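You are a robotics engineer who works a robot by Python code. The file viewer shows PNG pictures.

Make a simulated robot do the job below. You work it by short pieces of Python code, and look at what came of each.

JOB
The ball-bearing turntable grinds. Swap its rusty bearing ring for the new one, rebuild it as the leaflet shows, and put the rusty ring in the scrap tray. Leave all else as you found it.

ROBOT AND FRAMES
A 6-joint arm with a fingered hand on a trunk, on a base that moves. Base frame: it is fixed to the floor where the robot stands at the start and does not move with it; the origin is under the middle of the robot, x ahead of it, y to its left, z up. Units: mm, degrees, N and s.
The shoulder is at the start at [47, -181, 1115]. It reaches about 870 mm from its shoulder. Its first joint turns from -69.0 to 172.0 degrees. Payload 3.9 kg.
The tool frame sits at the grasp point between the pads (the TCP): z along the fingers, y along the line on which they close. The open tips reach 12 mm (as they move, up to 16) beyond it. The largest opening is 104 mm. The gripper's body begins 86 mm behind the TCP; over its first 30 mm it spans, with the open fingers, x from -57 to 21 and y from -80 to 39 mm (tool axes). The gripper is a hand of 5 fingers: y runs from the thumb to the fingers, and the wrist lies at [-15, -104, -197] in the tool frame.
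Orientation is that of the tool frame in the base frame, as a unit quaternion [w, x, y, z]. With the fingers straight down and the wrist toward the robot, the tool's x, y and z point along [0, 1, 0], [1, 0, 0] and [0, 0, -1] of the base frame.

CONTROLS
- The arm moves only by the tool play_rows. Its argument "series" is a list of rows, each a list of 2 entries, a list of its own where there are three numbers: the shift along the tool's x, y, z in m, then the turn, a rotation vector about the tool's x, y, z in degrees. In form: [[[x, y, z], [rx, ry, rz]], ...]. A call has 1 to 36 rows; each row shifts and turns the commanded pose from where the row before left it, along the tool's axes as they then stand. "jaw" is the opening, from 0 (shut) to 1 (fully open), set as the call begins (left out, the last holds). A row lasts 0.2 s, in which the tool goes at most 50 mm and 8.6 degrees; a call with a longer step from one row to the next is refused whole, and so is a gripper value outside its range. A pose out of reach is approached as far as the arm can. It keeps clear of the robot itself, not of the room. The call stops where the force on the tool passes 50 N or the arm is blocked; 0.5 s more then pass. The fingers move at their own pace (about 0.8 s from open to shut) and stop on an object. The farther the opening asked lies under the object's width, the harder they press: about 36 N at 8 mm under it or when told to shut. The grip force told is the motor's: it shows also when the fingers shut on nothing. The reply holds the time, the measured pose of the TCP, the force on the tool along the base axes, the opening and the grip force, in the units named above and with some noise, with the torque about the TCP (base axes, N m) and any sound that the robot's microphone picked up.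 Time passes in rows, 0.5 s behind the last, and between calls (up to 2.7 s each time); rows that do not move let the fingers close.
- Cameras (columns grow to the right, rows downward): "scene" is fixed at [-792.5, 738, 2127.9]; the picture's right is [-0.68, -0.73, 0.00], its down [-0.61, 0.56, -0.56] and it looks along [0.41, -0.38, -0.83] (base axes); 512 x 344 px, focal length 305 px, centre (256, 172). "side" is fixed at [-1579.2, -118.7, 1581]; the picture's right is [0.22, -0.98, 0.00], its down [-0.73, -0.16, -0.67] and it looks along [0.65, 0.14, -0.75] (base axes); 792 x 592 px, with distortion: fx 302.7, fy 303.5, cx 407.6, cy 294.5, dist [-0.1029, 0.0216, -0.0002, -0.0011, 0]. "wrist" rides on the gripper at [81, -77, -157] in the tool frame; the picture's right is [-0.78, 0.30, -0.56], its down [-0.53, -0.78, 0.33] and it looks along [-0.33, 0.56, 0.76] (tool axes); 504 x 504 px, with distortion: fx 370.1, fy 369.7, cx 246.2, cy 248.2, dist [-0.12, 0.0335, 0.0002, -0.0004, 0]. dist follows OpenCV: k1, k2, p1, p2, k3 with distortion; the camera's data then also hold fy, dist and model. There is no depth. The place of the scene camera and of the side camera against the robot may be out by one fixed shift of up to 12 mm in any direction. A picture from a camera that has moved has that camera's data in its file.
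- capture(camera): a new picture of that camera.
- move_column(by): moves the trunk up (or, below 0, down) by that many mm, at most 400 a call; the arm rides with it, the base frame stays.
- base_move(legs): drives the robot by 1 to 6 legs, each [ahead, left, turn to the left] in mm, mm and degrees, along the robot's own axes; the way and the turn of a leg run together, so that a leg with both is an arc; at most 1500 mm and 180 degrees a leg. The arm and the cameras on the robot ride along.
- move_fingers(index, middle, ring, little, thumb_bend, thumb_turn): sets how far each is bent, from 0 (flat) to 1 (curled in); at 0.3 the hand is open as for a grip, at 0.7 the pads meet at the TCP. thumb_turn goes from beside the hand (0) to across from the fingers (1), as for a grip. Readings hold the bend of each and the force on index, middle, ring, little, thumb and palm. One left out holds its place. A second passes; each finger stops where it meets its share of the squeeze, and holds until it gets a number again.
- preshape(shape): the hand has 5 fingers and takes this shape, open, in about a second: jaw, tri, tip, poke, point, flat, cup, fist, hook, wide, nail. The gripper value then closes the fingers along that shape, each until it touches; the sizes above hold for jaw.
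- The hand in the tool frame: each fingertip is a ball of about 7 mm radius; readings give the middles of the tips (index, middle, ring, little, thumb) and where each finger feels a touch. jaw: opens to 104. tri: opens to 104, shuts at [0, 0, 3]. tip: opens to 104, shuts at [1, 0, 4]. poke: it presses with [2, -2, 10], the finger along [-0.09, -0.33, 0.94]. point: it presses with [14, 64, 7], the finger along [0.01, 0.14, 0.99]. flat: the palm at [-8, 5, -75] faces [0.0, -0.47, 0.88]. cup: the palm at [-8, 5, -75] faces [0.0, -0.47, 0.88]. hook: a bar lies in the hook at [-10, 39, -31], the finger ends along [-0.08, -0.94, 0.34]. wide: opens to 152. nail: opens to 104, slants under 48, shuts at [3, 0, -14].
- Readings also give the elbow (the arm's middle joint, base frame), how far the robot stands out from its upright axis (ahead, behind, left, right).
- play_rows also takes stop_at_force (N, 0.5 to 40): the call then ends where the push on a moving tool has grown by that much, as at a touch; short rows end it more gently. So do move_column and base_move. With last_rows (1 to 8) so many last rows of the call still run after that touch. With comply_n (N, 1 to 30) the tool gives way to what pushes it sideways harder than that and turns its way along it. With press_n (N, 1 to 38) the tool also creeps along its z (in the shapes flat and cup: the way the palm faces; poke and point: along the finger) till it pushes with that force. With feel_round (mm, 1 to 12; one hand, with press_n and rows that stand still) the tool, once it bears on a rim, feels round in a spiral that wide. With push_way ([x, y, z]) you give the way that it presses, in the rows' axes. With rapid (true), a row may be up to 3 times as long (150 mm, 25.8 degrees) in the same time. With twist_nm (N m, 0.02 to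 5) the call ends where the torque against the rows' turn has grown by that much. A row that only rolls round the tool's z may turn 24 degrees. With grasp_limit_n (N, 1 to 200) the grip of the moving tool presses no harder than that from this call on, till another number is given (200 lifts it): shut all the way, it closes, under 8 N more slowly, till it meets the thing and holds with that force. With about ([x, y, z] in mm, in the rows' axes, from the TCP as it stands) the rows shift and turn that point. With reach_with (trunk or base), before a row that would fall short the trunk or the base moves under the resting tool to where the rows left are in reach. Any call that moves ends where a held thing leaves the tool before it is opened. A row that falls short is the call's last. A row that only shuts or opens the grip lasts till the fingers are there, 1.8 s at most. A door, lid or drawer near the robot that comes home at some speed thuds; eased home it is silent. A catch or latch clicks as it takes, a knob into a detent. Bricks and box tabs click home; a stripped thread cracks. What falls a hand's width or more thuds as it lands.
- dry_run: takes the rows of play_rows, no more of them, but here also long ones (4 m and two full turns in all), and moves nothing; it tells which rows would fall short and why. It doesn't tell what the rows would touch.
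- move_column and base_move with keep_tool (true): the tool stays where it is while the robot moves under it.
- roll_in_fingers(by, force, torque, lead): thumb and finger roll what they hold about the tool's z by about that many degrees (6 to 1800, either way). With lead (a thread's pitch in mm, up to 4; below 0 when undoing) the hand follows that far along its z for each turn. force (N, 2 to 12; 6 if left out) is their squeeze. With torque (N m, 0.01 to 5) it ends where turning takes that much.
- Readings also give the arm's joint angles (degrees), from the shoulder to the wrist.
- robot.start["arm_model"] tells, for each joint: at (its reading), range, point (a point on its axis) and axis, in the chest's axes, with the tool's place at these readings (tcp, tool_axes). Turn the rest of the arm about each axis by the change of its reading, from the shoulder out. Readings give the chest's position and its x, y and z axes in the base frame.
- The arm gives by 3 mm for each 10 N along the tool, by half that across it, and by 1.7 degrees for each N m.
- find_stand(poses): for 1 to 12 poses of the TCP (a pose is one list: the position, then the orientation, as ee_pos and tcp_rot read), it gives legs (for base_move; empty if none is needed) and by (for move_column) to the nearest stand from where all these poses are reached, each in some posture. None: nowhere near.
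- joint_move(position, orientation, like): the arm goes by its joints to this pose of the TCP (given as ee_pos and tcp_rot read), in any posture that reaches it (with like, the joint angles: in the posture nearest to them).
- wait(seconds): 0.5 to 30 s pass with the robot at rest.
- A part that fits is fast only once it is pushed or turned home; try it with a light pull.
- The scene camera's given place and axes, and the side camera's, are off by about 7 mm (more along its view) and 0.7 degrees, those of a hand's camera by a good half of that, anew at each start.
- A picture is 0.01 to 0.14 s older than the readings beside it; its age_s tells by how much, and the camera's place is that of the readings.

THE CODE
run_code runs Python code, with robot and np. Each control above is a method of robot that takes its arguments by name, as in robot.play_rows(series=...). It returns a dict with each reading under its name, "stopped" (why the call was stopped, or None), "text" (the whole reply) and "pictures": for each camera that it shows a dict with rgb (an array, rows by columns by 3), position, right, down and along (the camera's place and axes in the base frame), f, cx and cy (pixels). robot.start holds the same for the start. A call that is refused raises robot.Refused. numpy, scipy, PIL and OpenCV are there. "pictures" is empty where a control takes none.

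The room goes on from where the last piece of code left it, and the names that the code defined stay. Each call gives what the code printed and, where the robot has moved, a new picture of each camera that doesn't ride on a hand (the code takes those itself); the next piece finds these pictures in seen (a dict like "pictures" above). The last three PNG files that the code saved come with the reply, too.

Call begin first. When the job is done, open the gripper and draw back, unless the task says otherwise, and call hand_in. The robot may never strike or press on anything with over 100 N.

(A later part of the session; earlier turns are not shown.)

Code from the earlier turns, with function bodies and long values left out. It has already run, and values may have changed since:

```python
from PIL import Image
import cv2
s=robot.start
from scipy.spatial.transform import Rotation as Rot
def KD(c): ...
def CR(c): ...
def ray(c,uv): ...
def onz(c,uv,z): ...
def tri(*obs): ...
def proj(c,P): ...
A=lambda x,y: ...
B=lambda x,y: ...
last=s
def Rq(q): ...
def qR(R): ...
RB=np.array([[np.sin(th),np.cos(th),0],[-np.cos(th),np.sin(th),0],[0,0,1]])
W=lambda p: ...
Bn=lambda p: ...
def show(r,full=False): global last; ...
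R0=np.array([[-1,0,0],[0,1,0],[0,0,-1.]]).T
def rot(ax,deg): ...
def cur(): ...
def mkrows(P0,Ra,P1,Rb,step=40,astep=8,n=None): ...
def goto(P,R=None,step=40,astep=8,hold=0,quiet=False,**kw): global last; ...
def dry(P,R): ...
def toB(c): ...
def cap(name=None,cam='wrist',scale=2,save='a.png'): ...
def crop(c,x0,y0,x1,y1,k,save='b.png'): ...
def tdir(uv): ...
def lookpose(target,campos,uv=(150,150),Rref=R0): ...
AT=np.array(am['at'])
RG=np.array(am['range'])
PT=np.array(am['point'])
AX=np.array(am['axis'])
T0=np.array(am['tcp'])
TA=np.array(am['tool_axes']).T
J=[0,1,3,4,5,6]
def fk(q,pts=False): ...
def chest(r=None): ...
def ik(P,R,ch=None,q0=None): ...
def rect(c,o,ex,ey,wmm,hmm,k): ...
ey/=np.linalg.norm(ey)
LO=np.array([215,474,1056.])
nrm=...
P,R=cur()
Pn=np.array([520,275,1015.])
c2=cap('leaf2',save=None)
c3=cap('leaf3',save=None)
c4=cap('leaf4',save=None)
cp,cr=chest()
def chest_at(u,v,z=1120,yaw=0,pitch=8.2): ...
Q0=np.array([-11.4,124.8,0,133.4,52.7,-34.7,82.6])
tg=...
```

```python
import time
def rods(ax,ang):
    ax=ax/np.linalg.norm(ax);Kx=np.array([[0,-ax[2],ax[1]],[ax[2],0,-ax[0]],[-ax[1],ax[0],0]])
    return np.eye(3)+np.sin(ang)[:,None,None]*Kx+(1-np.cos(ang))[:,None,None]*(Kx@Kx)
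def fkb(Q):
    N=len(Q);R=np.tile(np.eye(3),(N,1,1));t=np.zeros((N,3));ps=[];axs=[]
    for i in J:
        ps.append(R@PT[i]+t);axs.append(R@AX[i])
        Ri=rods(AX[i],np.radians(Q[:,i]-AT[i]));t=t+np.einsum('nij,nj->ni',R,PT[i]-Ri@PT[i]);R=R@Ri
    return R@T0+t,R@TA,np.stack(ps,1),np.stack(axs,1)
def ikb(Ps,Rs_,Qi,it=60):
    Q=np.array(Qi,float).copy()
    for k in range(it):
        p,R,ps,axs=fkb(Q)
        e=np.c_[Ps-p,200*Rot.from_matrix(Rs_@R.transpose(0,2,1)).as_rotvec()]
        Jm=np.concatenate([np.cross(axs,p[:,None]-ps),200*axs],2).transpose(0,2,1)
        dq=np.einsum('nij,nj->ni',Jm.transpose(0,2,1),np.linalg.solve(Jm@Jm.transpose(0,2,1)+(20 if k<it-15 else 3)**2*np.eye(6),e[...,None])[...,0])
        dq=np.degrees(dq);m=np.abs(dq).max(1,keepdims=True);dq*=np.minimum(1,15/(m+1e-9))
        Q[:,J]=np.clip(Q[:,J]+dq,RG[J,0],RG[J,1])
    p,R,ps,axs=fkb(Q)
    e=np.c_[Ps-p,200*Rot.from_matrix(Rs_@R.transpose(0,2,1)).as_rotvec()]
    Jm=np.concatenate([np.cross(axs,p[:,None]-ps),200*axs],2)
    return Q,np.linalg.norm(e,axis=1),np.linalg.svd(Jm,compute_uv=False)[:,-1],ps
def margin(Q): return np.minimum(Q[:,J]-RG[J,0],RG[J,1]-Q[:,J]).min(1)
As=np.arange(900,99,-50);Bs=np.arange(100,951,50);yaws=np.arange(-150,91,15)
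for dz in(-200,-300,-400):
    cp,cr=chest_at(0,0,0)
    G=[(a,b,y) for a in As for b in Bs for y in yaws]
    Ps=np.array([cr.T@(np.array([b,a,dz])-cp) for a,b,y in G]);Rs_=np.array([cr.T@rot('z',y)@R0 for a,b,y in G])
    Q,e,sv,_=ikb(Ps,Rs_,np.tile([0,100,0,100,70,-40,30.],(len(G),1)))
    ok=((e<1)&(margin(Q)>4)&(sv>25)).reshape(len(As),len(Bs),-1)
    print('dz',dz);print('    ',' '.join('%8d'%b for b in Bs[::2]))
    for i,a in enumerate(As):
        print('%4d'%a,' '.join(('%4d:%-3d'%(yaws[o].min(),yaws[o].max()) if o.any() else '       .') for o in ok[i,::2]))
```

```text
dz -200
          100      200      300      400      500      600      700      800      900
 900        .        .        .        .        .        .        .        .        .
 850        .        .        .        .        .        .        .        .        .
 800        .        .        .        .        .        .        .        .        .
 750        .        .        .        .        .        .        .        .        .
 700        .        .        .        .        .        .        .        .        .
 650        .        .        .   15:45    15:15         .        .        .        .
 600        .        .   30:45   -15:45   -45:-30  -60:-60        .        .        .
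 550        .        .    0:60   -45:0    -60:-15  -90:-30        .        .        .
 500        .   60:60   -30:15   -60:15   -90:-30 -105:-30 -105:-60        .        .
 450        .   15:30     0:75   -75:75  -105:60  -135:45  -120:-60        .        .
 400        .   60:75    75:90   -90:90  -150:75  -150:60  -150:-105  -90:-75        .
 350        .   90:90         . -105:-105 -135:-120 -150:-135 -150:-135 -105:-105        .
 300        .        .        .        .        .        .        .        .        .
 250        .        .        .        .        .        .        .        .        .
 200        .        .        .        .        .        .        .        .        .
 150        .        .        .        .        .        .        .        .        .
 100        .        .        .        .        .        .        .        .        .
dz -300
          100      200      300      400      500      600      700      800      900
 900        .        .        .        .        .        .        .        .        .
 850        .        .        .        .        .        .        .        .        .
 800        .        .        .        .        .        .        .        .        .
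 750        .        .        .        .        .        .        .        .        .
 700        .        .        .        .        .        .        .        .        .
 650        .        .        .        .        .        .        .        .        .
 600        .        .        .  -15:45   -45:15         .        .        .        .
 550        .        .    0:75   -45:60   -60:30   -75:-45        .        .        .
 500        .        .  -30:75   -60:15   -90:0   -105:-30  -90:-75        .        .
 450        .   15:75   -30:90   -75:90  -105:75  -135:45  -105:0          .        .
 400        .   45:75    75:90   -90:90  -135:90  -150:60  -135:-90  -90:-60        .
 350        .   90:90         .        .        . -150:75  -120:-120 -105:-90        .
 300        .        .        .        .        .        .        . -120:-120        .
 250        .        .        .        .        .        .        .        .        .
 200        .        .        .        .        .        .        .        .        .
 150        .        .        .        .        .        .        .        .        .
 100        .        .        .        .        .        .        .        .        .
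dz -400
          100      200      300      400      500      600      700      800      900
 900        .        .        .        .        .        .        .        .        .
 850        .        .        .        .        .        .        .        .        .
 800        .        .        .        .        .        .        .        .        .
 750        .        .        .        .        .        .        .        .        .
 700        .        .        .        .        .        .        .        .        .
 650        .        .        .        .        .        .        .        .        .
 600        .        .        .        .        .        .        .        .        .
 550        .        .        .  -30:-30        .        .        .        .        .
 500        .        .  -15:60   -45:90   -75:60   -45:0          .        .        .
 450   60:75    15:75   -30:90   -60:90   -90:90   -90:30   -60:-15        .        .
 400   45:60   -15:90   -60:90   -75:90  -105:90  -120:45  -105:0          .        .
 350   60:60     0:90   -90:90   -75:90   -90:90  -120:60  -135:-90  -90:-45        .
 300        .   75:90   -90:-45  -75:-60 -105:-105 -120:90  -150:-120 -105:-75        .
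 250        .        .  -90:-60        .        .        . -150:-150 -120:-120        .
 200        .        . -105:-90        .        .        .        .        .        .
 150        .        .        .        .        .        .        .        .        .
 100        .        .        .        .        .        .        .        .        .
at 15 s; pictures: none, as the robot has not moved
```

```python
scB=toB(seen['scene']);sdB=toB(seen['side']);w0=toB(s['pictures']['wrist'])
print('bucket rim ctr',tri((w0,(131,282)),(sdB,(494,200.5))))
for uv in [(73,280),(189,285),(130,227),(135,338)]: print(onz(w0,uv,275))
print('bottom',onz(w0,(113,301),5),onz(w0,(80,300),5),onz(w0,(146,303),5))
print('robot',Bn([*last['robot x, y, heading'][:2],0]))
crop(scB,180,120,310,280,6,'a.png');crop(sdB,350,130,530,320,5,'b.png')
# draw the hand back to a free place first
goto([700,120,1050],R0)
print(last['joint angles'])
show(robot.move_column(by=-100))
print(chest(),last['stands out'],last['trunk travel left (down, up)'])
```

```text
bucket rim ctr (array([1212.7, -393.5,  261.8]), [3.1, 3.1])
[1088.7 -339.7  275. ]
[1339.3 -456.8  275. ]
[1264.  -267.1  275. ]
[1155.8 -511.6  275. ]
bottom [1238.9 -391.3    5. ] [1154.2 -350.6    5. ] [1329.  -438.3    5. ]
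robot [ 263.1 -399.1    0. ]
t 17.5 P [ 699.4  117.9 1050.7] z [0.004, -0.001, -1.0] y [-0.0, 1.0, -0.001] F [ 0.2  0.2 -0.2] w 103.8 gf 0.0 stop None
[-1.1, 131.6, 0.0, 107.1, 114.3, -34.1, 21.1]
t 19.4 P [700.2 116.5 952.5] z [0.003, 0.005, -1.0] y [0.002, 1.0, 0.005] F [0.1 0.4 0. ] w 103.8 gf 0.0 stop None
(array([ 264.1, -350.5, 1009.8]), array([[ 0. , -1. ,  0. ],
       [ 1. ,  0. ,  0.3],
       [-0.3,  0. ,  1. ]])) [601.0, 324.0, 284.0, 551.0] [-125.0, 332.0]
at 19 s; pictures: scene, side, a.png, b.png
```

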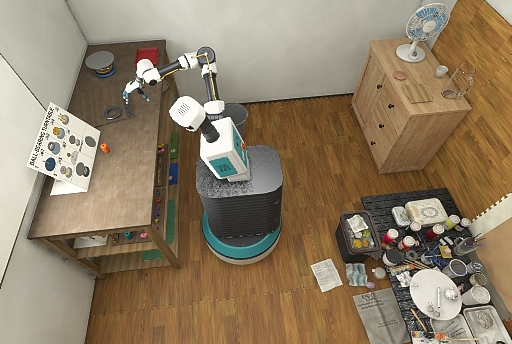

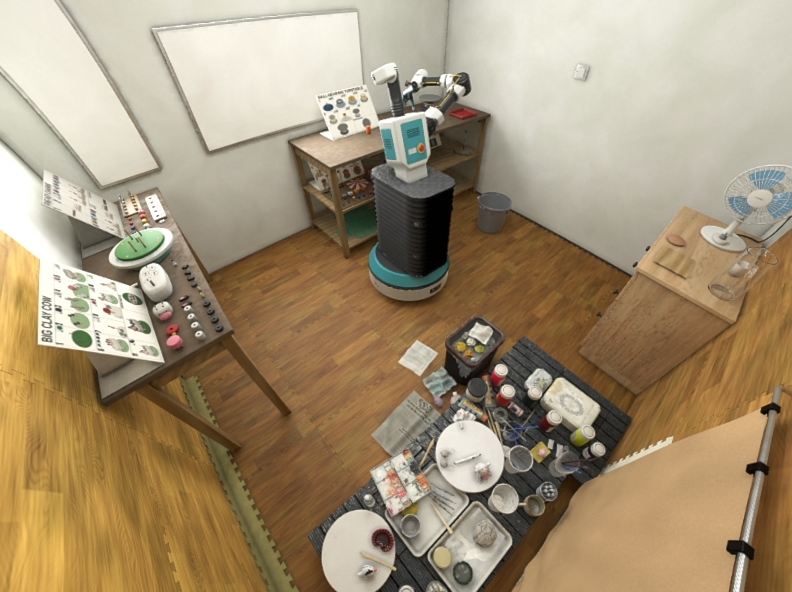

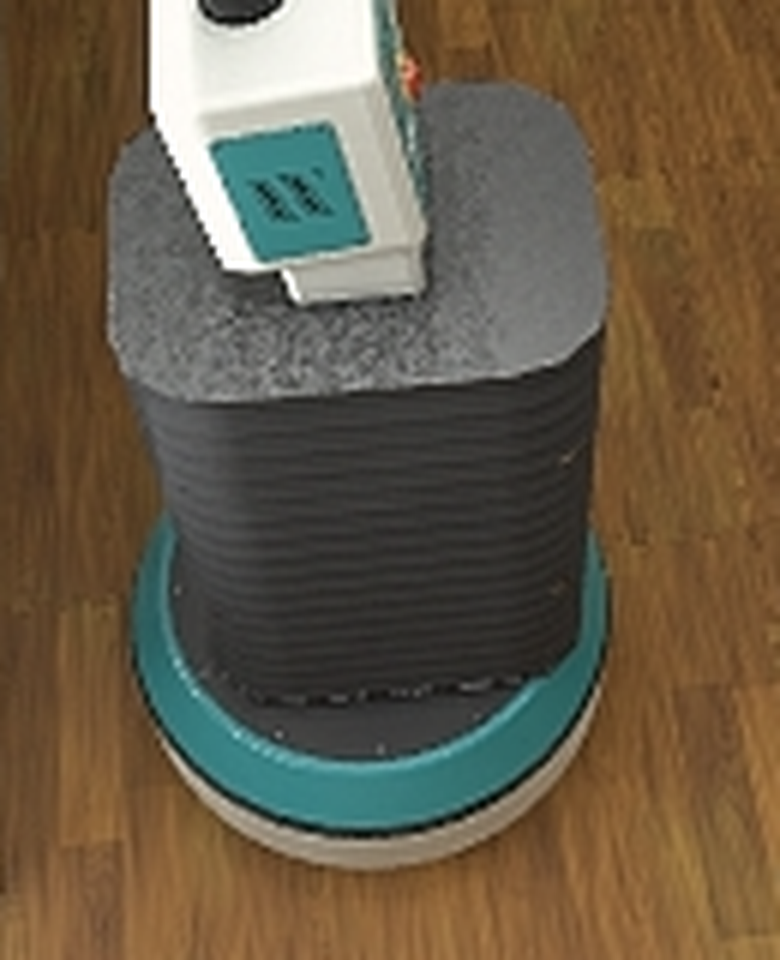

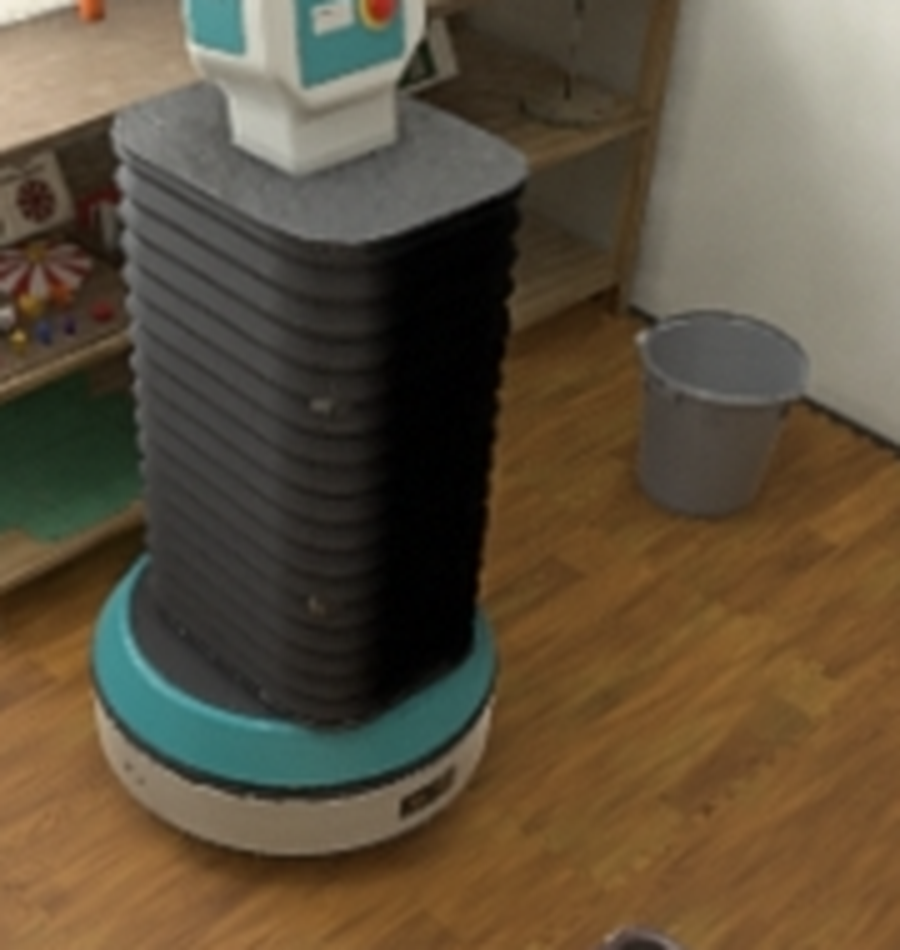

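```python
def fitc(P):
    P=np.array(P)[:,:2];A_=np.c_[2*P,np.ones(len(P))];b=(P**2).sum(1);x=np.linalg.lstsq(A_,b,rcond=None)[0]
    r=np.sqrt(x[2]+x[0]**2+x[1]**2);return x[:2],round(float(r),1),round(float(np.std(np.linalg.norm(P-x[:2],axis=1))),2)
p1=[(132,620),(150,712),(215,783),(290,822),(370,833),(460,817),(540,765),(590,695),(609,620)]
p2=[(92,660),(110,722),(180,775),(280,797),(380,785),(460,740),(496,665)]
for z in (120,160,200):
    print(z,fitc([onz(scB,(180+x/6-.5,120+y/6-.5),z) for x,y in p1]),fitc([onz(sdB,(350+x/5-.5,130+y/5-.5),z) for x,y in p2]))
print(np.degrees(np.arcsin(-chest()[1][2,0])),last['joint angles'])
show(robot.move_column(by=-100,keep_tool=True))
print(chest(),np.degrees(np.arcsin(-chest()[1][2,0])),last['stands out'],last['trunk travel left (down, up)'],last['joint angles'])
```

```text
120 (array([ 292.6, -432.7]), 286.3, 1.48) (array([ 300.2, -352.9]), 291.9, 1.15)
160 (array([ 273.6, -432.5]), 280.6, 1.45) (array([ 270.2, -386.4]), 283.9, 1.12)
200 (array([ 254.6, -432.3]), 274.9, 1.42) (array([ 240.3, -420. ]), 275.9, 1.09)
16.57678185777845 [20.1, 119.4, 0.0, 113.9, 102.2, -47.5, 26.9]
t 21.7 P [700.4 117.4 952.9] z [0.003, 0.003, -1.0] y [0.002, 1.0, 0.003] F [-0.3 -0.4 -0.5] w 103.8 gf 0.1 stop None
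(array([ 264.1, -302.8,  891.7]), array([[ 0. , -1. ,  0. ],
       [ 0.9,  0. ,  0.5],
       [-0.5,  0. ,  0.9]])) 27.593791210802834 [602.0, 324.0, 284.0, 490.0] [-25.0, 432.0] [40.0, 135.5, 0.0, 104.3, 130.1, -55.5, 10.6]
at 22 s; pictures: scene, side
```

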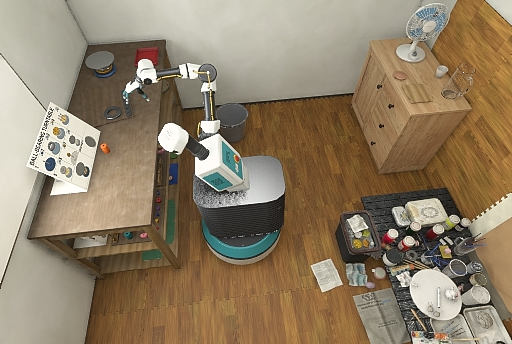

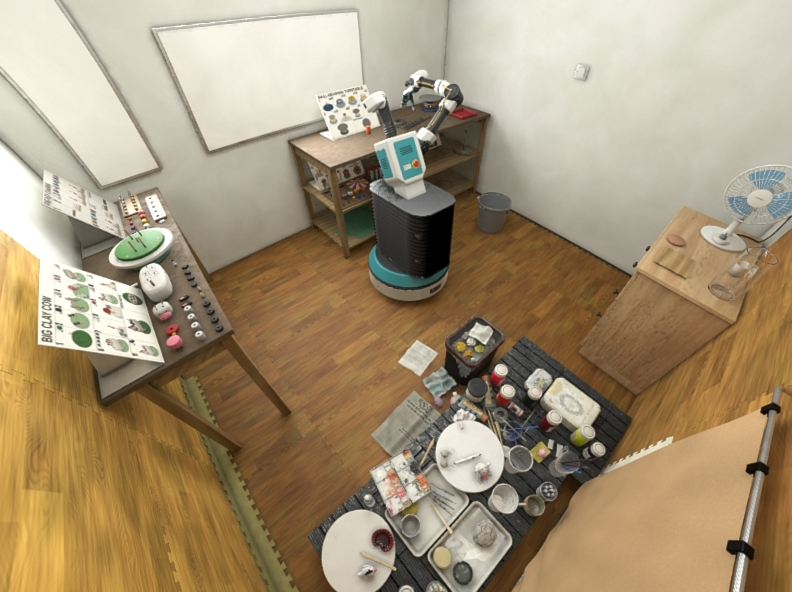

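```python
sc0=toB(s['pictures']['scene'])
print('platter',fitc([onz(sc0,A(x,y),878) for x,y in [(303,168),(330,134),(375,124),(410,135),(417,158),(400,182),(360,195),(320,192)]]))
print('base',fitc([onz(sc0,A(x,y),800) for x,y in [(337,208),(350,226),(380,230),(410,220),(424,200)]]))
def chest_c(u,v,col,yaw):
    # (u,v): centre of the base circle
    f=np.interp(col,[-200,-100,0],[96,48,9]);z=np.interp(col,[-200,-100,0],[892,1010,1120]);p=np.interp(col,[-200,-100,0],[27.6,16.6,8.2])
    return np.array([u,v,z])+rot('z',90+yaw)@np.array([40+f,0,0]),rot('z',90+yaw)@rot('y',p)
def okyaw(ch,pts,yaws=np.arange(-120,121,10),Rb=R0,seed=[0,100,0,100,70,-40,30.]):
    cp,cr=ch
    G=[(p,y) for p in pts for y in yaws]
    Ps=np.array([cr.T@(np.array(p,float)-cp) for p,y in G]);Rs_=np.array([cr.T@rot('z',y)@Rb for p,y in G])
    Q,e,sv,_=ikb(Ps,Rs_,np.tile(seed,(len(G),1)))
    ok=((e<1)&(margin(Q)>3)&(sv>20)).reshape(len(pts),-1).all(0)
    return ''.join('#' if o else '.' for o in ok)
print('yaw -120 ... 0 at index 12')
for col in (0,-50,-100,-150,-200):
    for hd in (-10,0,10,20,30):
        ch=chest_c(780,-305,col,hd)
        print(col,hd,okyaw(ch,[[1192,394,z] for z in(810,870,930)]),okyaw(ch,[[950,230,z] for z in(810,900)]),okyaw(ch,[[1317,117,z] for z in(810,900)]))
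```

```text
platter (array([1194.6,  390. ]), 95.1, 3.17)
base (array([1183. ,  385.9]), 71.8, 1.71)
yaw -120 ... 0 at index 12
0 -10 ......................... ......................... ..######.......####......
0 0 ......................... ......................... #...................#....
0 10 .......####.............. ...........###########... .........................
0 20 ..########............... ......................### .........................
0 30 .#....................... ......................... .........................
-50 -10 ......................... ......................... .######..........##......
-50 0 ......................... ......................... #........................
-50 10 ......######............. ...............#######... .........................
-50 20 ########........#........ .......................## .........................
-50 30 #........................ ......................... .........................
-100 -10 ......................... ......................... .#####............#......
-100 0 ......................... ...................#..... .........................
-100 10 ......#######.#.......... ..................###.... .........................
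-100 20 #######.................. ......................... .........................
-100 30 #........................ ......................... .........................
-150 -10 ......................... ......................... .####....................
-150 0 ......................... ......................... .........................
-150 10 ......#########.......... ...................##.... .........................
-150 20 ######................... ......................... .........................
-150 30 #........................ ......................... .........................
-200 -10 ......................... ......................... ..##.....................
-200 0 ......................... ......................... .........................
-200 10 .......########.......... ......................... .........................
-200 20 ######................... ......................... .........................
-200 30 ......................... ......................... .........................
at 22 s; pictures: none, as the robot has not moved
```

```python
rng=np.random.default_rng(0)
def allik(P,R,ch,n=60):
    cp,cr=ch
    Qi=rng.uniform(RG[:,0],RG[:,1],(n,7))
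    Q,e,sv,ps=ikb(np.tile(cr.T@(np.array(P,float)-cp),(n,1)),np.tile(cr.T@R,(n,1,1)),Qi,80)
    out=[]
    for q,ee,s_,p in zip(Q,e,sv,ps):
        if ee<1 and not any(np.abs(q-o[0]).max()<5 for o in out): out.append((q,s_,cp+cr@p[2]))
    return out
def chest_c(u,v,col,yaw):
    cs=[-200,-100,0,100,230]
    f=np.interp(col,cs,[96,48,9,-10,-20]);z=np.interp(col,cs,[892,1010,1120,1225,1355]);p=np.interp(col,cs,[27.6,16.6,8.2,3,0])
    return np.array([u,v,z])+rot('z',90+yaw)@np.array([40+f,0,0]),rot('z',90+yaw)@rot('y',p)
for col in (-100,0,100):
  for hd in (-30,-15,0,10):
    for yaw in (-30,):
        print(col,hd,yaw)
        for q,s_,el in allik([1192,394,850],rot('z',yaw)@R0,chest_c(780,-305,col,hd)): print('    ',q,round(s_),el)
```

```text
-100 -30 -30
     [ 87.2 -22.3   0.   45.1 -18.5 -81.3  15.8] 63 [1037.4   36.   926.9]
-100 -15 -30
     [ 77.9  -4.1   0.   68.1 -12.6 -93.8  13.2] 97 [1040.1   69.7  868.7]
-100 0 -30
     [  68.7   20.4    0.    84.1    2.1 -102.3   18.8] 90 [1073.6   83.5  834.4]
     [  69.1   37.6    0.    79.4 -161.6   98.6 -164.6] 89 [1159.9   46.5  865.6]
     [ -25.   145.4    0.    73.4  -52.4   29.5 -143.1] 49 [1144.8   23.1 1185.3]
-100 10 -30
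     [  58.3   59.2    0.    81.  -144.5   93.6 -156. ] 65 [1189.9   31.8  895.1]
     [  57.    43.5    0.    93.    20.7 -102.6   30.9] 59 [1126.8   64.8  838.1]
     [ -12.   125.9    0.    76.1  -75.3   39.6 -136.1] 52 [1175.9   12.8 1157.6]
     [ -8.6 123.3   0.  100.7  75.3 -42.4  78.8] 49 [1186.7   -0.2 1153.4]
0 -30 -30
0 -15 -30
     [ 65.9  -3.6   0.   51.4 -12.7 -73.7  17.2] 74 [1030.9   23.7  965.1]
0 0 -30
     [ 54.1  17.3   0.   71.1  -0.5 -83.4  21.1] 93 [1056.7   30.1  918.3]
0 10 -30
     [  43.6   50.5    0.    72.  -151.7   79.2 -156.7] 80 [1166.4    0.3  962.9]
     [ 42.7  35.5   0.   81.1  12.9 -85.7  30.2] 79 [1099.1   19.9  912. ]
     [-42.6 131.4   0.   89.9  62.9 -24.3 100.5] 37 [1151.2   40.  1232.4]
     [ -45.3  133.     0.    66.7  -63.2   22.4 -135.2] 35 [1143.2   49.6 1227.3]
100 -30 -30
100 -15 -30
     [ 65.5  -3.1   0.   20.4 -15.6 -48.3  24.1] 22 [1032.    16.1 1098.7]
100 0 -30
     [ 47.   14.7   0.   53.7  -3.2 -64.3  23.5] 77 [1042.2    7.6 1015.8]
100 10 -30
     [ 35.5  29.3   0.   65.7   7.2 -68.3  29.9] 84 [1071.9   -0.7  998. ]
     [  36.2   42.8    0.    58.7 -157.5   63.9 -158.8] 79 [1137.5  -11.8 1038.6]
at 22 s; pictures: none, as the robot has not moved
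```

```python
SD=[54,17,0,71,0,-83,21.]
for col in (0,60,120):
    for hd in (-30,-20,-10,0,10,20):
        ch=chest_c(780,-305,col,hd)
        print('%4d %3d'%(col,hd),*[okyaw(ch,[[u,v,z] for z in zz],seed=SD) for u,v,zz in [(1192,394,(810,870,950)),(970,240,(810,900)),(760,185,(810,900)),(781,285,(810,900)),(1317,117,(810,900))]])
```

```text
0 -30 ......................... ......................... ......................... ......................... ..##############.........
   0 -20 .......#######........... ......................... ......................... ......................... .....############........
   0 -10 ....############......... ......................... ......................... ......................... ......##.......####......
   0   0 ...##############........ ..........##............. ......................... ......................... ....................#....
   0  10 .#################....... ..............########... ......................... ......................... .........................
   0  20 .....#####.....###....... ......................##. ......................... ..........####........... .........................
  60 -30 ......................... ......................... ......................... ......................... ##################.......
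  60 -20 ......................... ......................... ......................... ......................... ..################.......
  60 -10 ......########........... ..............###........ ......................... ......................... ....######....######.....
  60   0 ....###########.......... .........##########...... ......................... ......................... ...#...............##....
  60  10 ...#############......... ......################... ......................... ...............#####..... .......................#.
  60  20 ..###############........ ..........##.........###. ......................... ......#..############.... .........................
 120 -30 ......................... ......................... ......................... ......................... ##################.......
 120 -20 ......................... ..................##..... ......................... ......................... ###################......
 120 -10 ......................... .............#######..... ......................... ......................... .###################.....
 120   0 ......#######............ ...#....#############.... ......................... ...................####.. ..####...........####....
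 120  10 .....##########.......... ....##################... ...................#..... ...............#######... .....................#...
 120  20 ...#############......... ......########.....###### ...............#######... .....##################.. .........................
at 22 s; pictures: none, as the robot has not moved
```

```python
show(robot.move_column(by=200))
print(chest(),last['joint angles'],last['trunk travel left (down, up)'])
show(robot.move_column(by=60))
print(chest(),np.degrees(np.arcsin(-chest()[1][2,0])),last['joint angles'],last['trunk travel left (down, up)'])
Pn=np.array([560,180,1100.]);Rn=rot('z',-20)@R0
for o in allik(Pn,Rn,chest()):print(o)
```

```text
t 24.8 P [ 699.7  118.4 1148.6] z [0.006, -0.0, -1.0] y [0.002, 1.0, -0.0] F [0.4 0.7 0. ] w 103.8 gf 0.2 stop None
(array([ 262.8, -387.3, 1117.5]), array([[ 0. , -1. ,  0. ],
       [ 1. ,  0. ,  0.1],
       [-0.1,  0. ,  1. ]])) [0.1, 145.2, 0.0, 92.5, 144.4, -42.8, 0.2] [-225.0, 232.0]
t 26.1 P [ 701.8  116.7 1210.1] z [0.001, 0.003, -1.0] y [-0.003, 1.0, 0.003] F [-0.7 -0.5  0.2] w 103.8 gf 0.0 stop None
(array([ 262.6, -405.3, 1179.3]), array([[ 0. , -1. ,  0. ],
       [ 1. ,  0. ,  0.1],
       [-0.1,  0. ,  1. ]])) 4.634551230417612 [-7.1, 147.0, 0.0, 89.0, 148.6, -41.9, -2.8] [-285.0, 172.0]
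at 26 s; pictures: scene, side
```

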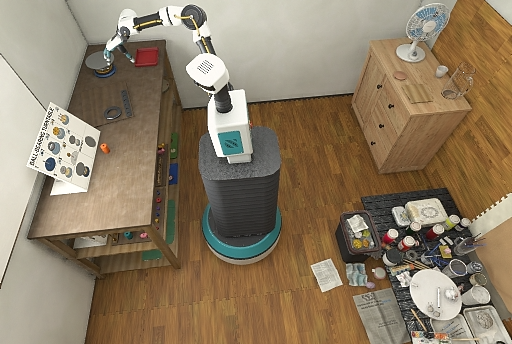

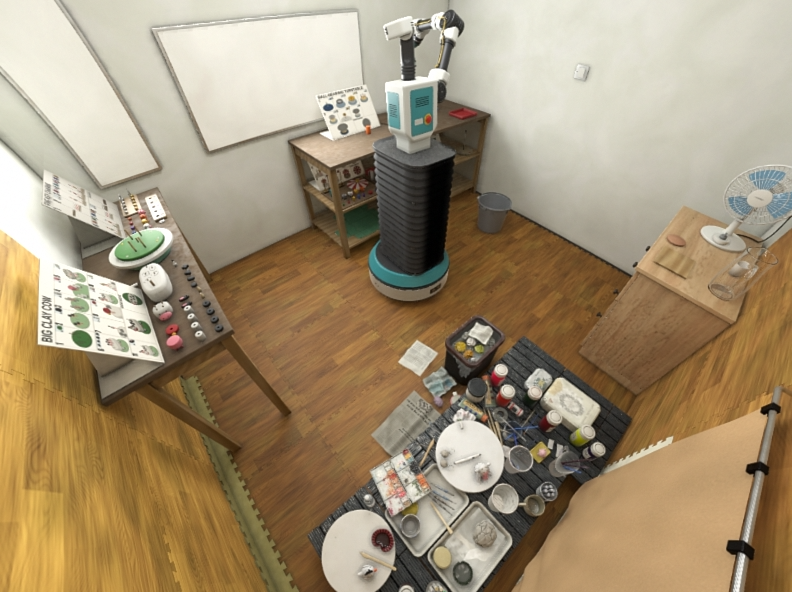

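```python
for Pn,Rn in [([620,200,1050],rot('z',-20)@R0),([620,200,1050],rot('z',-20)@rot('x',20)@R0),([680,180,1080],rot('z',-20)@rot('x',25)@R0)]:
    print(Pn)
    for o in allik(Pn,Rn,chest()):print('  ',o)
```

```text
[620, 200, 1050]
   (array([  58.8,   13.5,    0. ,   89.3,    1.8, -107.7,   11.3]), np.float64(92.65976944696614), array([ 525.3,  -94.7, 1013.3]))
   (array([  59.1,   31.9,    0. ,   84.5, -160.3,  103.5, -170.7]), np.float64(93.00531266760859), array([ 622.1, -129.4, 1038.6]))
[620, 200, 1050]
   (array([ 45.1,  14. ,   0. , 105.8,  -2. , -91.4,  13.9]), np.float64(85.77476449730786), array([ 526.5, -141.8,  952.5]))
   (array([-29. , 141.3,   0. , 111.2,  23.7, -32.7, 130.2]), np.float64(66.77218319633434), array([ 652.3, -208.8, 1375.5]))
   (array([  45.3,   38.2,    0. ,  101.6, -158.5,   86.5, -161.2]), np.float64(84.14481084485149), array([ 650.5, -183.9,  999.7]))
[680, 180, 1080]
   (array([-20.9, 125.1,   0. , 112.4,  21.5, -35.8, 114.6]), np.float64(68.02392881391003), array([ 714.4, -269.2, 1336.1]))
   (array([  42.2,   52.7,    0. ,  101. , -147. ,   77.1, -157.8]), np.float64(72.84567560922396), array([ 707.7, -231.5, 1036.4]))
   (array([ -21.8,  147. ,    0. ,   98.8, -134.1,   21.6,  -69. ]), np.float64(24.35335531478345), array([ 625. , -226. , 1412.6]))
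   (array([ 41.6,  29.3,   0. , 110.2,  10.7, -87.2,  20. ]), np.float64(70.52350505217193), array([ 608. , -177.5,  964.9]))
at 26 s; pictures: none, as the robot has not moved
```

```python
def jm(P,R,like):
    return show(robot.joint_move(position=W(P).tolist(),orientation=qR(RB@R),like=[float(x) for x in like]))
jm([660,170,1060],rot('z',-20)@rot('x',15)@R0,[48,22,0,104,5,-96,18])
print(last['joint angles'],last['trunk travel left (down, up)'],chest()[0],Bn(last['elbow']))
c=cap('ov1')
```

```text
t 29.5 P [ 660.7  169.2 1060.9] z [0.086, 0.242, -0.966] y [0.331, 0.908, 0.257] F [-0.7 -1.1 -1. ] w 103.8 gf 0.0 stop None
[-21.2, 132.0, 0.0, 114.1, 39.4, -32.3, 106.7] [-285.0, 172.0] [ 262.5 -405.1 1179.3] [ 690.  -251.6 1366.4]
at 30 s; pictures: scene, side, a.png
```

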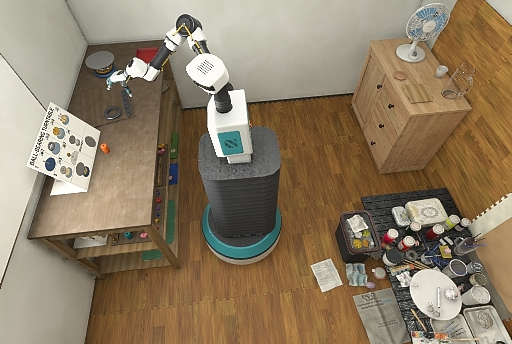

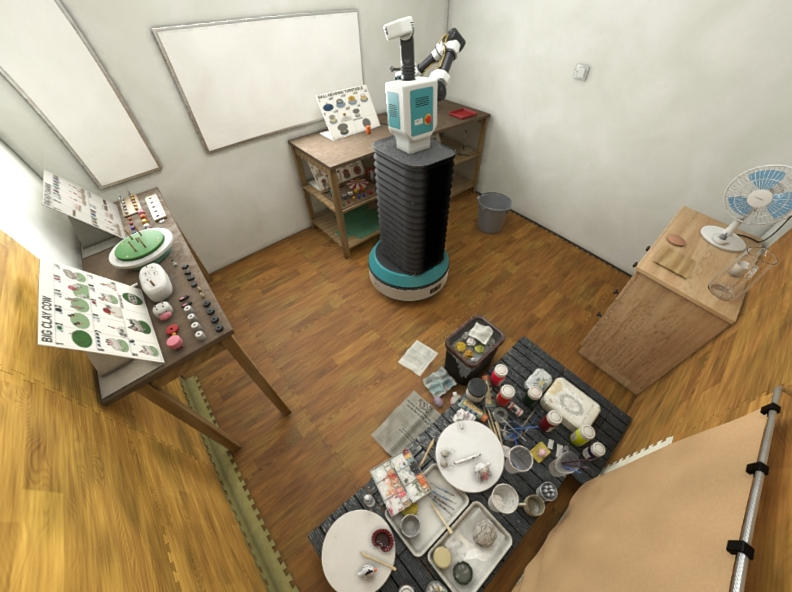

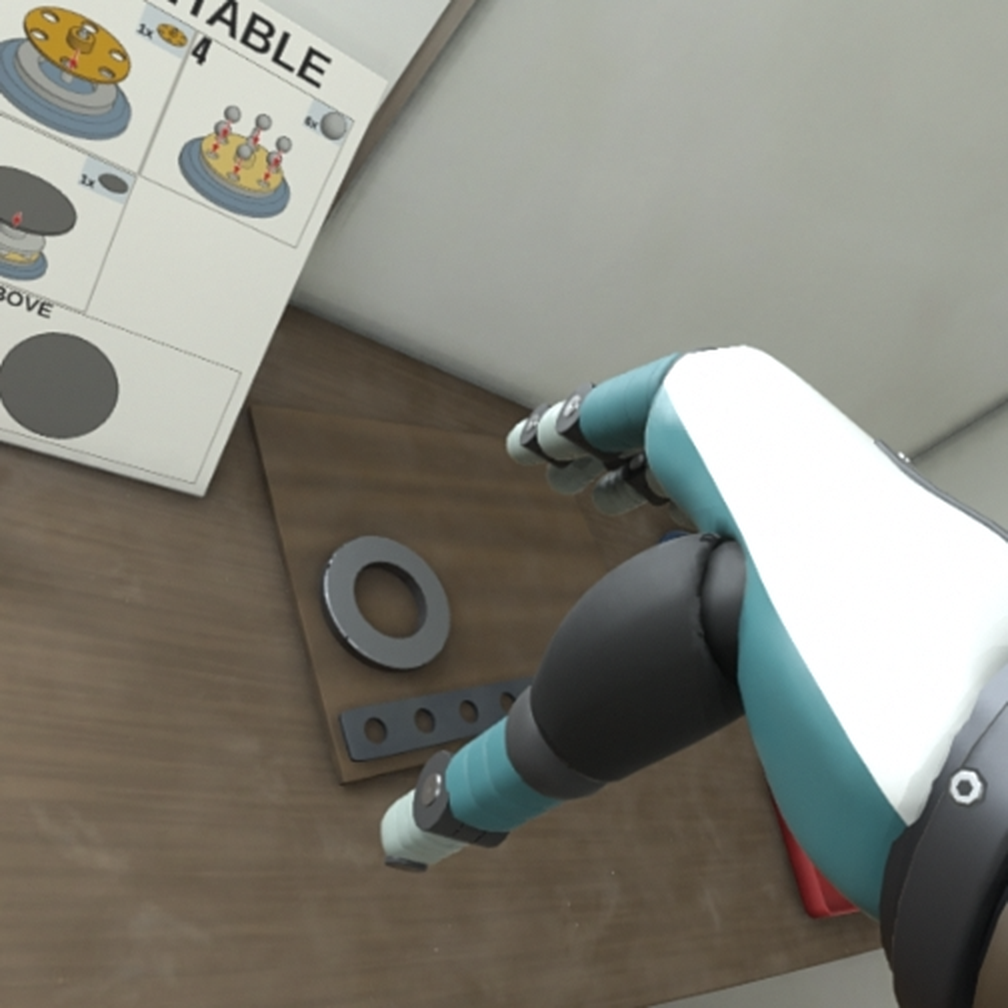

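```python
def fkB(q,ch=None):
    cp,cr=ch or chest();p,R,L=fk(np.array(q,float),True);return cp+cr@p,cr@R,cp+L@cr.T
qa=np.array(last['joint angles']);qb=np.array([45,15,0,100,0,-92,14.])
for t in np.linspace(0,1,9):
    q=qa+(qb-qa)*t;p,R,L=fkB(q);print(q,p,np.round(R[:,2],2).tolist(),L[2])
```

```text
[-21.2 132.    0.  114.1  39.4 -32.3 106.7] [ 657.2  167.8 1062.8] [0.09, 0.24, -0.97] [ 689.9 -254.1 1363.5]
[-12.9 117.4   0.  112.3  34.5 -39.8  95.1] [ 730.5  158.5 1100.5] [0.18, 0.35, -0.92] [ 736.6 -304.2 1313.2]
[ -4.6 102.8   0.  110.6  29.5 -47.2  83.5] [ 791.5  140.3 1113.8] [0.26, 0.41, -0.87] [ 764.7 -337.9 1244.4]
[  3.6  88.1   0.  108.8  24.6 -54.7  71.9] [ 833.1  123.2 1103.7] [0.31, 0.42, -0.85] [ 772.4 -349.6 1165.7]
[ 11.9  73.5   0.  107.   19.7 -62.1  60.4] [ 849.4  115.8 1076.3] [0.33, 0.39, -0.86] [ 759.2 -337.3 1087.7]
[ 20.2  58.9   0.  105.3  14.8 -69.6  48.8] [ 836.4  123.1 1042.1] [0.3, 0.35, -0.89] [ 726.  -303.3 1020.4]
[ 28.5  44.2   0.  103.5   9.9 -77.1  37.2] [ 793.4  144.8 1013.2] [0.24, 0.3, -0.92] [ 674.8 -253.5  972.4]
[ 36.7  29.6   0.  101.8   4.9 -84.5  25.6] [ 722.7  175.2 1000.6] [0.16, 0.26, -0.95] [ 608.9 -196.7  949.5]
[ 45.  15.   0. 100.   0. -92.  14.] [ 629.7  204.3 1011.6] [0.09, 0.21, -0.97] [ 532.2 -143.2  953.2]
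at 30 s; pictures: none, as the robot has not moved
```

```python
for t in (0.25,0.5,0.75,1):
    q=qa+(qb-qa)*t;p,R,L=fkB(q)
    try:
        jm(p,R,q);print(last['joint angles'],q)
    except robot.Refused as e: print('refused',e)
c=cap('ov2')
```

```text
t 31.9 P [ 791.4  139.9 1114.3] z [0.257, 0.41, -0.875] y [0.401, 0.779, 0.483] F [-0.  -0.6 -0.4] w 103.8 gf 0.1 stop None
[-4.2, 102.9, 0.0, 111.4, 29.6, -48.0, 83.3] [ -4.6 102.8   0.  110.6  29.5 -47.2  83.5]
t 33.5 P [ 850.4  115.7 1076.9] z [0.326, 0.393, -0.86] y [0.503, 0.699, 0.509] F [1.4 0.9 0.1] w 103.8 gf 0.1 stop None
[8.8, 77.9, 0.0, 108.0, 20.6, -60.7, 64.7] [ 11.9  73.5   0.  107.   19.7 -62.1  60.4]
t 35.5 P [ 793.4  144.8 1011.8] z [0.24, 0.305, -0.922] y [0.532, 0.753, 0.387] F [-0.5 -0.9 -0.2] w 103.8 gf 0.1 stop None
[-25.7, 113.0, 0.0, 106.8, 21.8, -45.4, 110.2] [ 28.5  44.2   0.  103.5   9.9 -77.1  37.2]
t 37.3 P [ 631.9  205.1 1015. ] z [0.092, 0.219, -0.971] y [0.337, 0.911, 0.238] F [-1.5 -0.3 -0.4] w 103.8 gf 0.1 stop None
[-33.8, 143.3, 0.0, 106.9, 30.6, -27.4, 126.2] [ 45.  15.   0. 100.   0. -92.  14.]
at 37 s; pictures: scene, side, a.png
```

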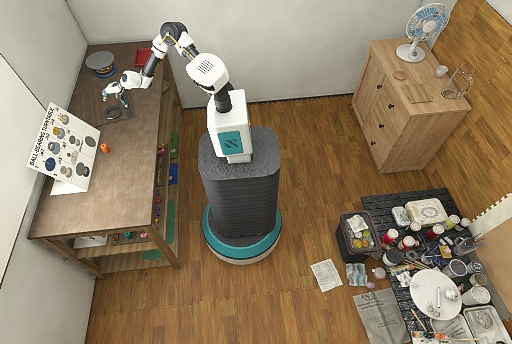

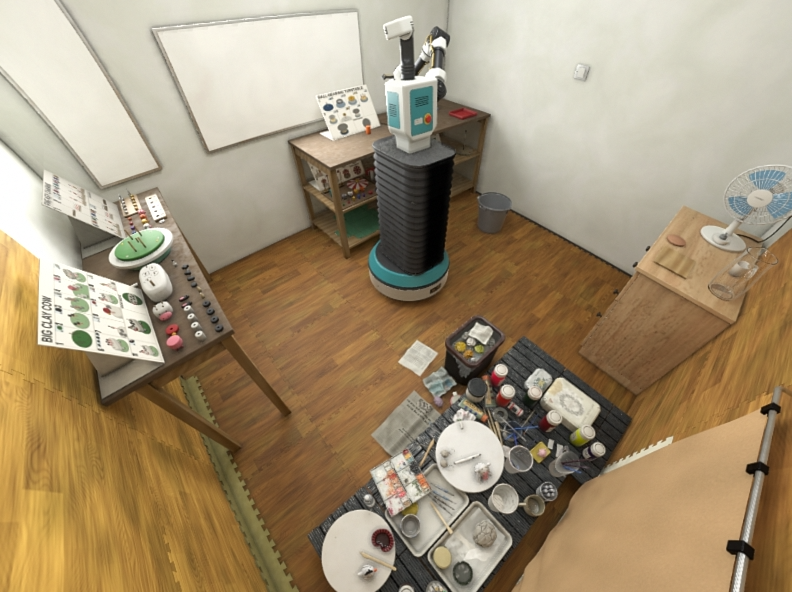

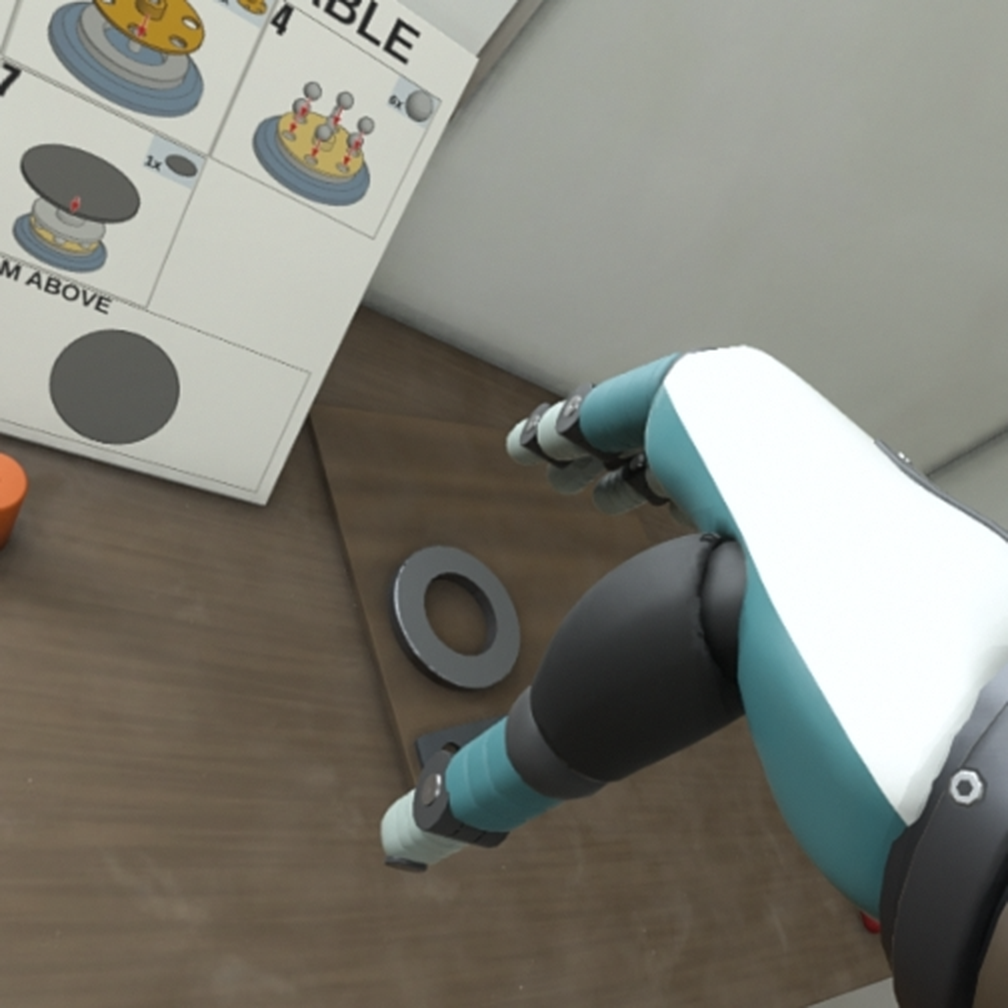

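```python
q=qa+(qb-qa)*.55;p,R,L=fkB(q);jm(p,R,q);print(last['joint angles'],q)
for qq in ([30,50,0,98,12,-80,38.],[45,25,0,92,5,-95,22.],[55,8,0,85,0,-100,10.]):
    p,R,L=fkB(qq);print(qq,p,np.round(R[:,2],2).tolist(),len(allik(p,R,chest())),[o[0][1].round() for o in allik(p,R,chest())])
    dry(p,R)
```

```text
t 40.7 P [ 847.1  117.8 1064.7] z [0.32, 0.379, -0.869] y [0.522, 0.695, 0.495] F [ 0.6 -0.3 -0.2] w 103.8 gf 0.0 stop None
[15.6, 66.8, 0.0, 107.1, 16.9, -66.0, 55.3] [ 15.2  67.6   0.  106.3  17.7 -65.1  55.7]
[30, 50, 0, 98, 12, -80, 38.0] [ 851.3  119.4 1024.2] [0.28, 0.2, -0.94] 4 [np.float64(68.0), np.float64(125.0), np.float64(50.0), np.float64(110.0)]
every row is in reach
fingertips at the last pose, as now bent (base frame): [[803.0, 310.0, 1041.0], [807.0, 293.0, 1042.0], [809.0, 277.0, 1047.0], [804.0, 262.0, 1065.0], [696.0, 279.0, 1004.0]]
[45, 25, 0, 92, 5, -95, 22.0] [710.2 178.1 984.8] [0.05, 0.06, -1.0] 4 [np.float64(139.0), np.float64(44.0), np.float64(25.0), np.float64(143.0)]
every row is in reach
fingertips at the last pose, as now bent (base frame): [[721.0, 450.0, 988.0], [729.0, 435.0, 987.0], [735.0, 419.0, 991.0], [737.0, 404.0, 1010.0], [616.0, 399.0, 979.0]]
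[55, 8, 0, 85, 0, -100, 10.0] [578.7 226.  998.8] [-0.02, -0.01, -1.0] 1 [np.float64(8.0)]
every row is in reach
fingertips at the last pose, as now bent (base frame): [[633.0, 579.0, 996.0], [645.0, 566.0, 995.0], [655.0, 553.0, 998.0], [663.0, 540.0, 1017.0], [545.0, 501.0, 998.0]]
at 41 s; pictures: scene, side
```

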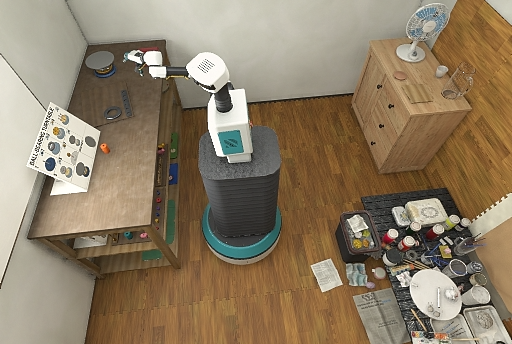

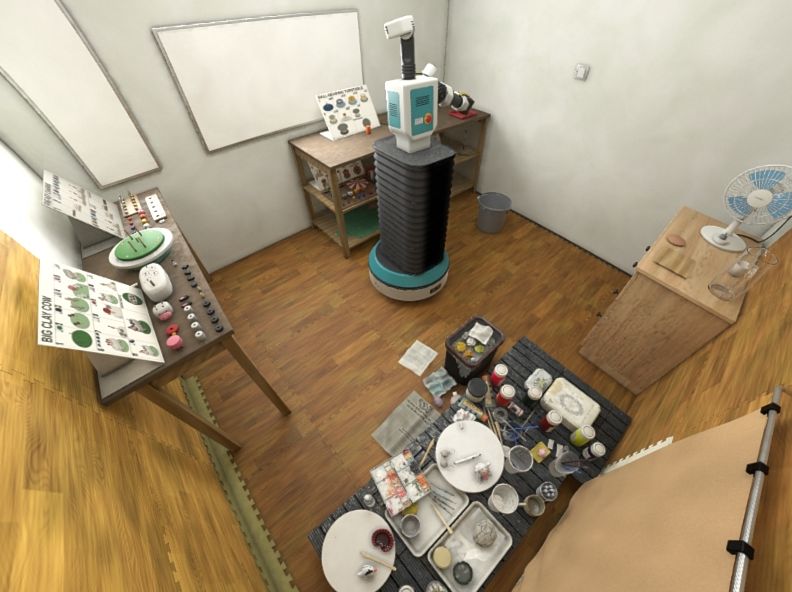

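```python
p,R,L=fkB([45,25,0,92,5,-95,22.]);goto(p+[0,0,10],R,step=25)
print(last['joint angles'],last['trunk travel left (down, up)'],Bn(last['elbow']))
c=cap('ov3')
```

```text
t 42.6 P [709.2 180.3 997.8] z [0.052, 0.062, -0.997] y [0.518, 0.852, 0.08] F [-0.2 -0.4 -0.3] w 103.8 gf 0.1 stop None
[46.8, 24.6, 0.0, 92.6, 4.6, -97.3, 21.4] [-285.0, 172.0] [ 584.5 -150.7  980.1]
at 43 s; pictures: scene, side, a.png
```

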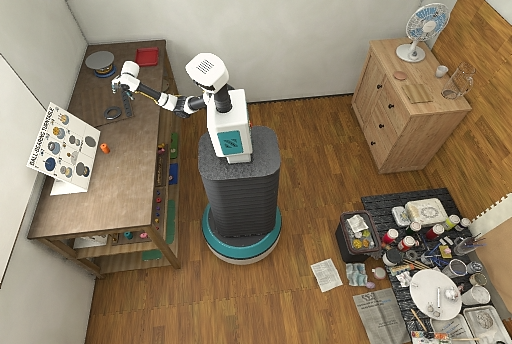

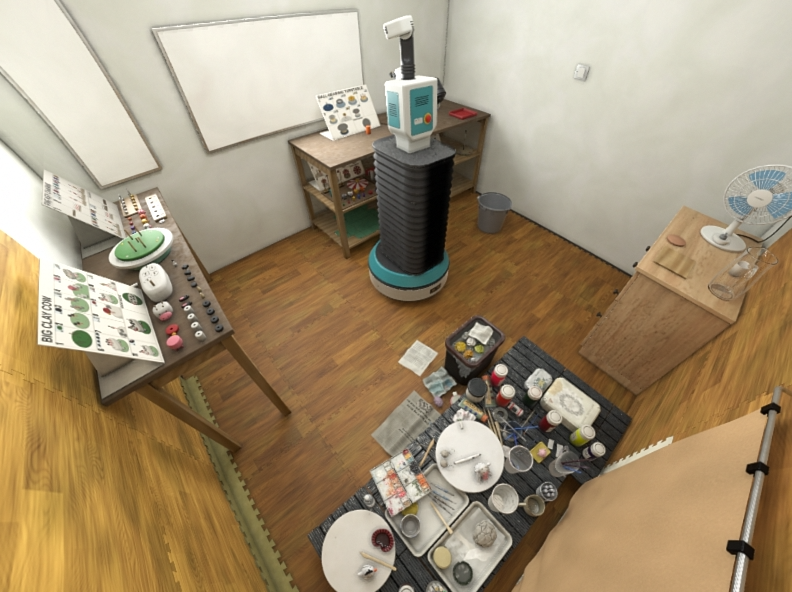

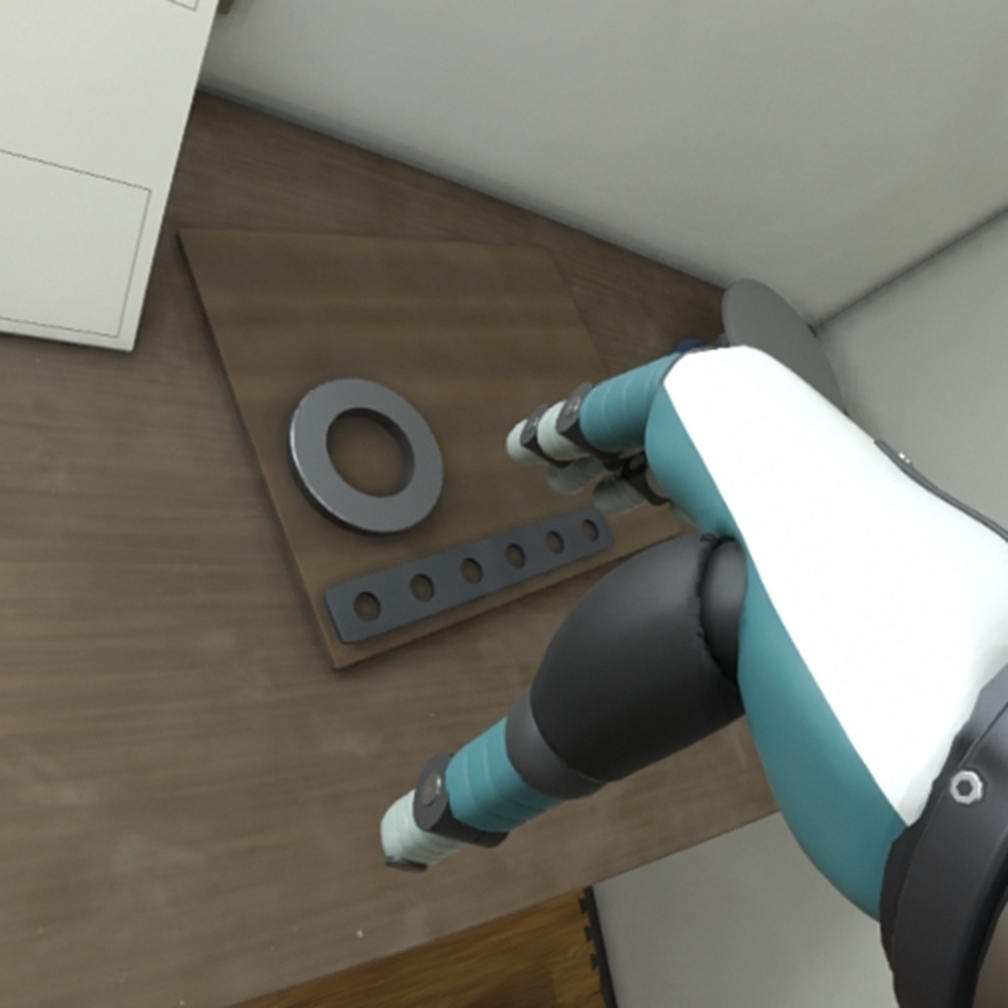

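```python
def base():
    x,y,h=last['robot x, y, heading'];p=Bn([x,y,0]);return p[0],p[1],h-54.1
def drive(u,v,hd=None,**kw):
    bu,bv,bh=base();a=np.radians(bh);d=np.array([u-bu,v-bv])
    ahead=d@[-np.sin(a),np.cos(a)];left=d@[-np.cos(a),-np.sin(a)]
    legs=[[float(ahead),float(left),0.]] if np.hypot(*d)>1 else []
    if hd is not None and abs(hd-bh)>.3: legs.append([0,0,float(hd-bh)])
    r=show(robot.base_move(legs=legs,**kw));print('base',np.round(base(),1));return r
drive(500,-380,0)
c=cap('ov4',save='b.png')
drive(700,-360,0)
c=cap('ov5')
```

```text
t 45.3 P [933.5 207.4 998.6] z [0.051, 0.065, -0.997] y [0.497, 0.864, 0.081] F [0.1 0.1 0.2] w 103.8 gf 0.1 stop None
base [ 496.5 -379.8    0. ]
t 46.9 P [1138.   226.8  995.4] z [0.049, 0.065, -0.997] y [0.497, 0.864, 0.08] F [ 0.6 -0.5  0. ] w 103.8 gf 0.1 stop None
base [ 696.  -359.6    0. ]
at 47 s; pictures: scene, side, b.png, a.png
```

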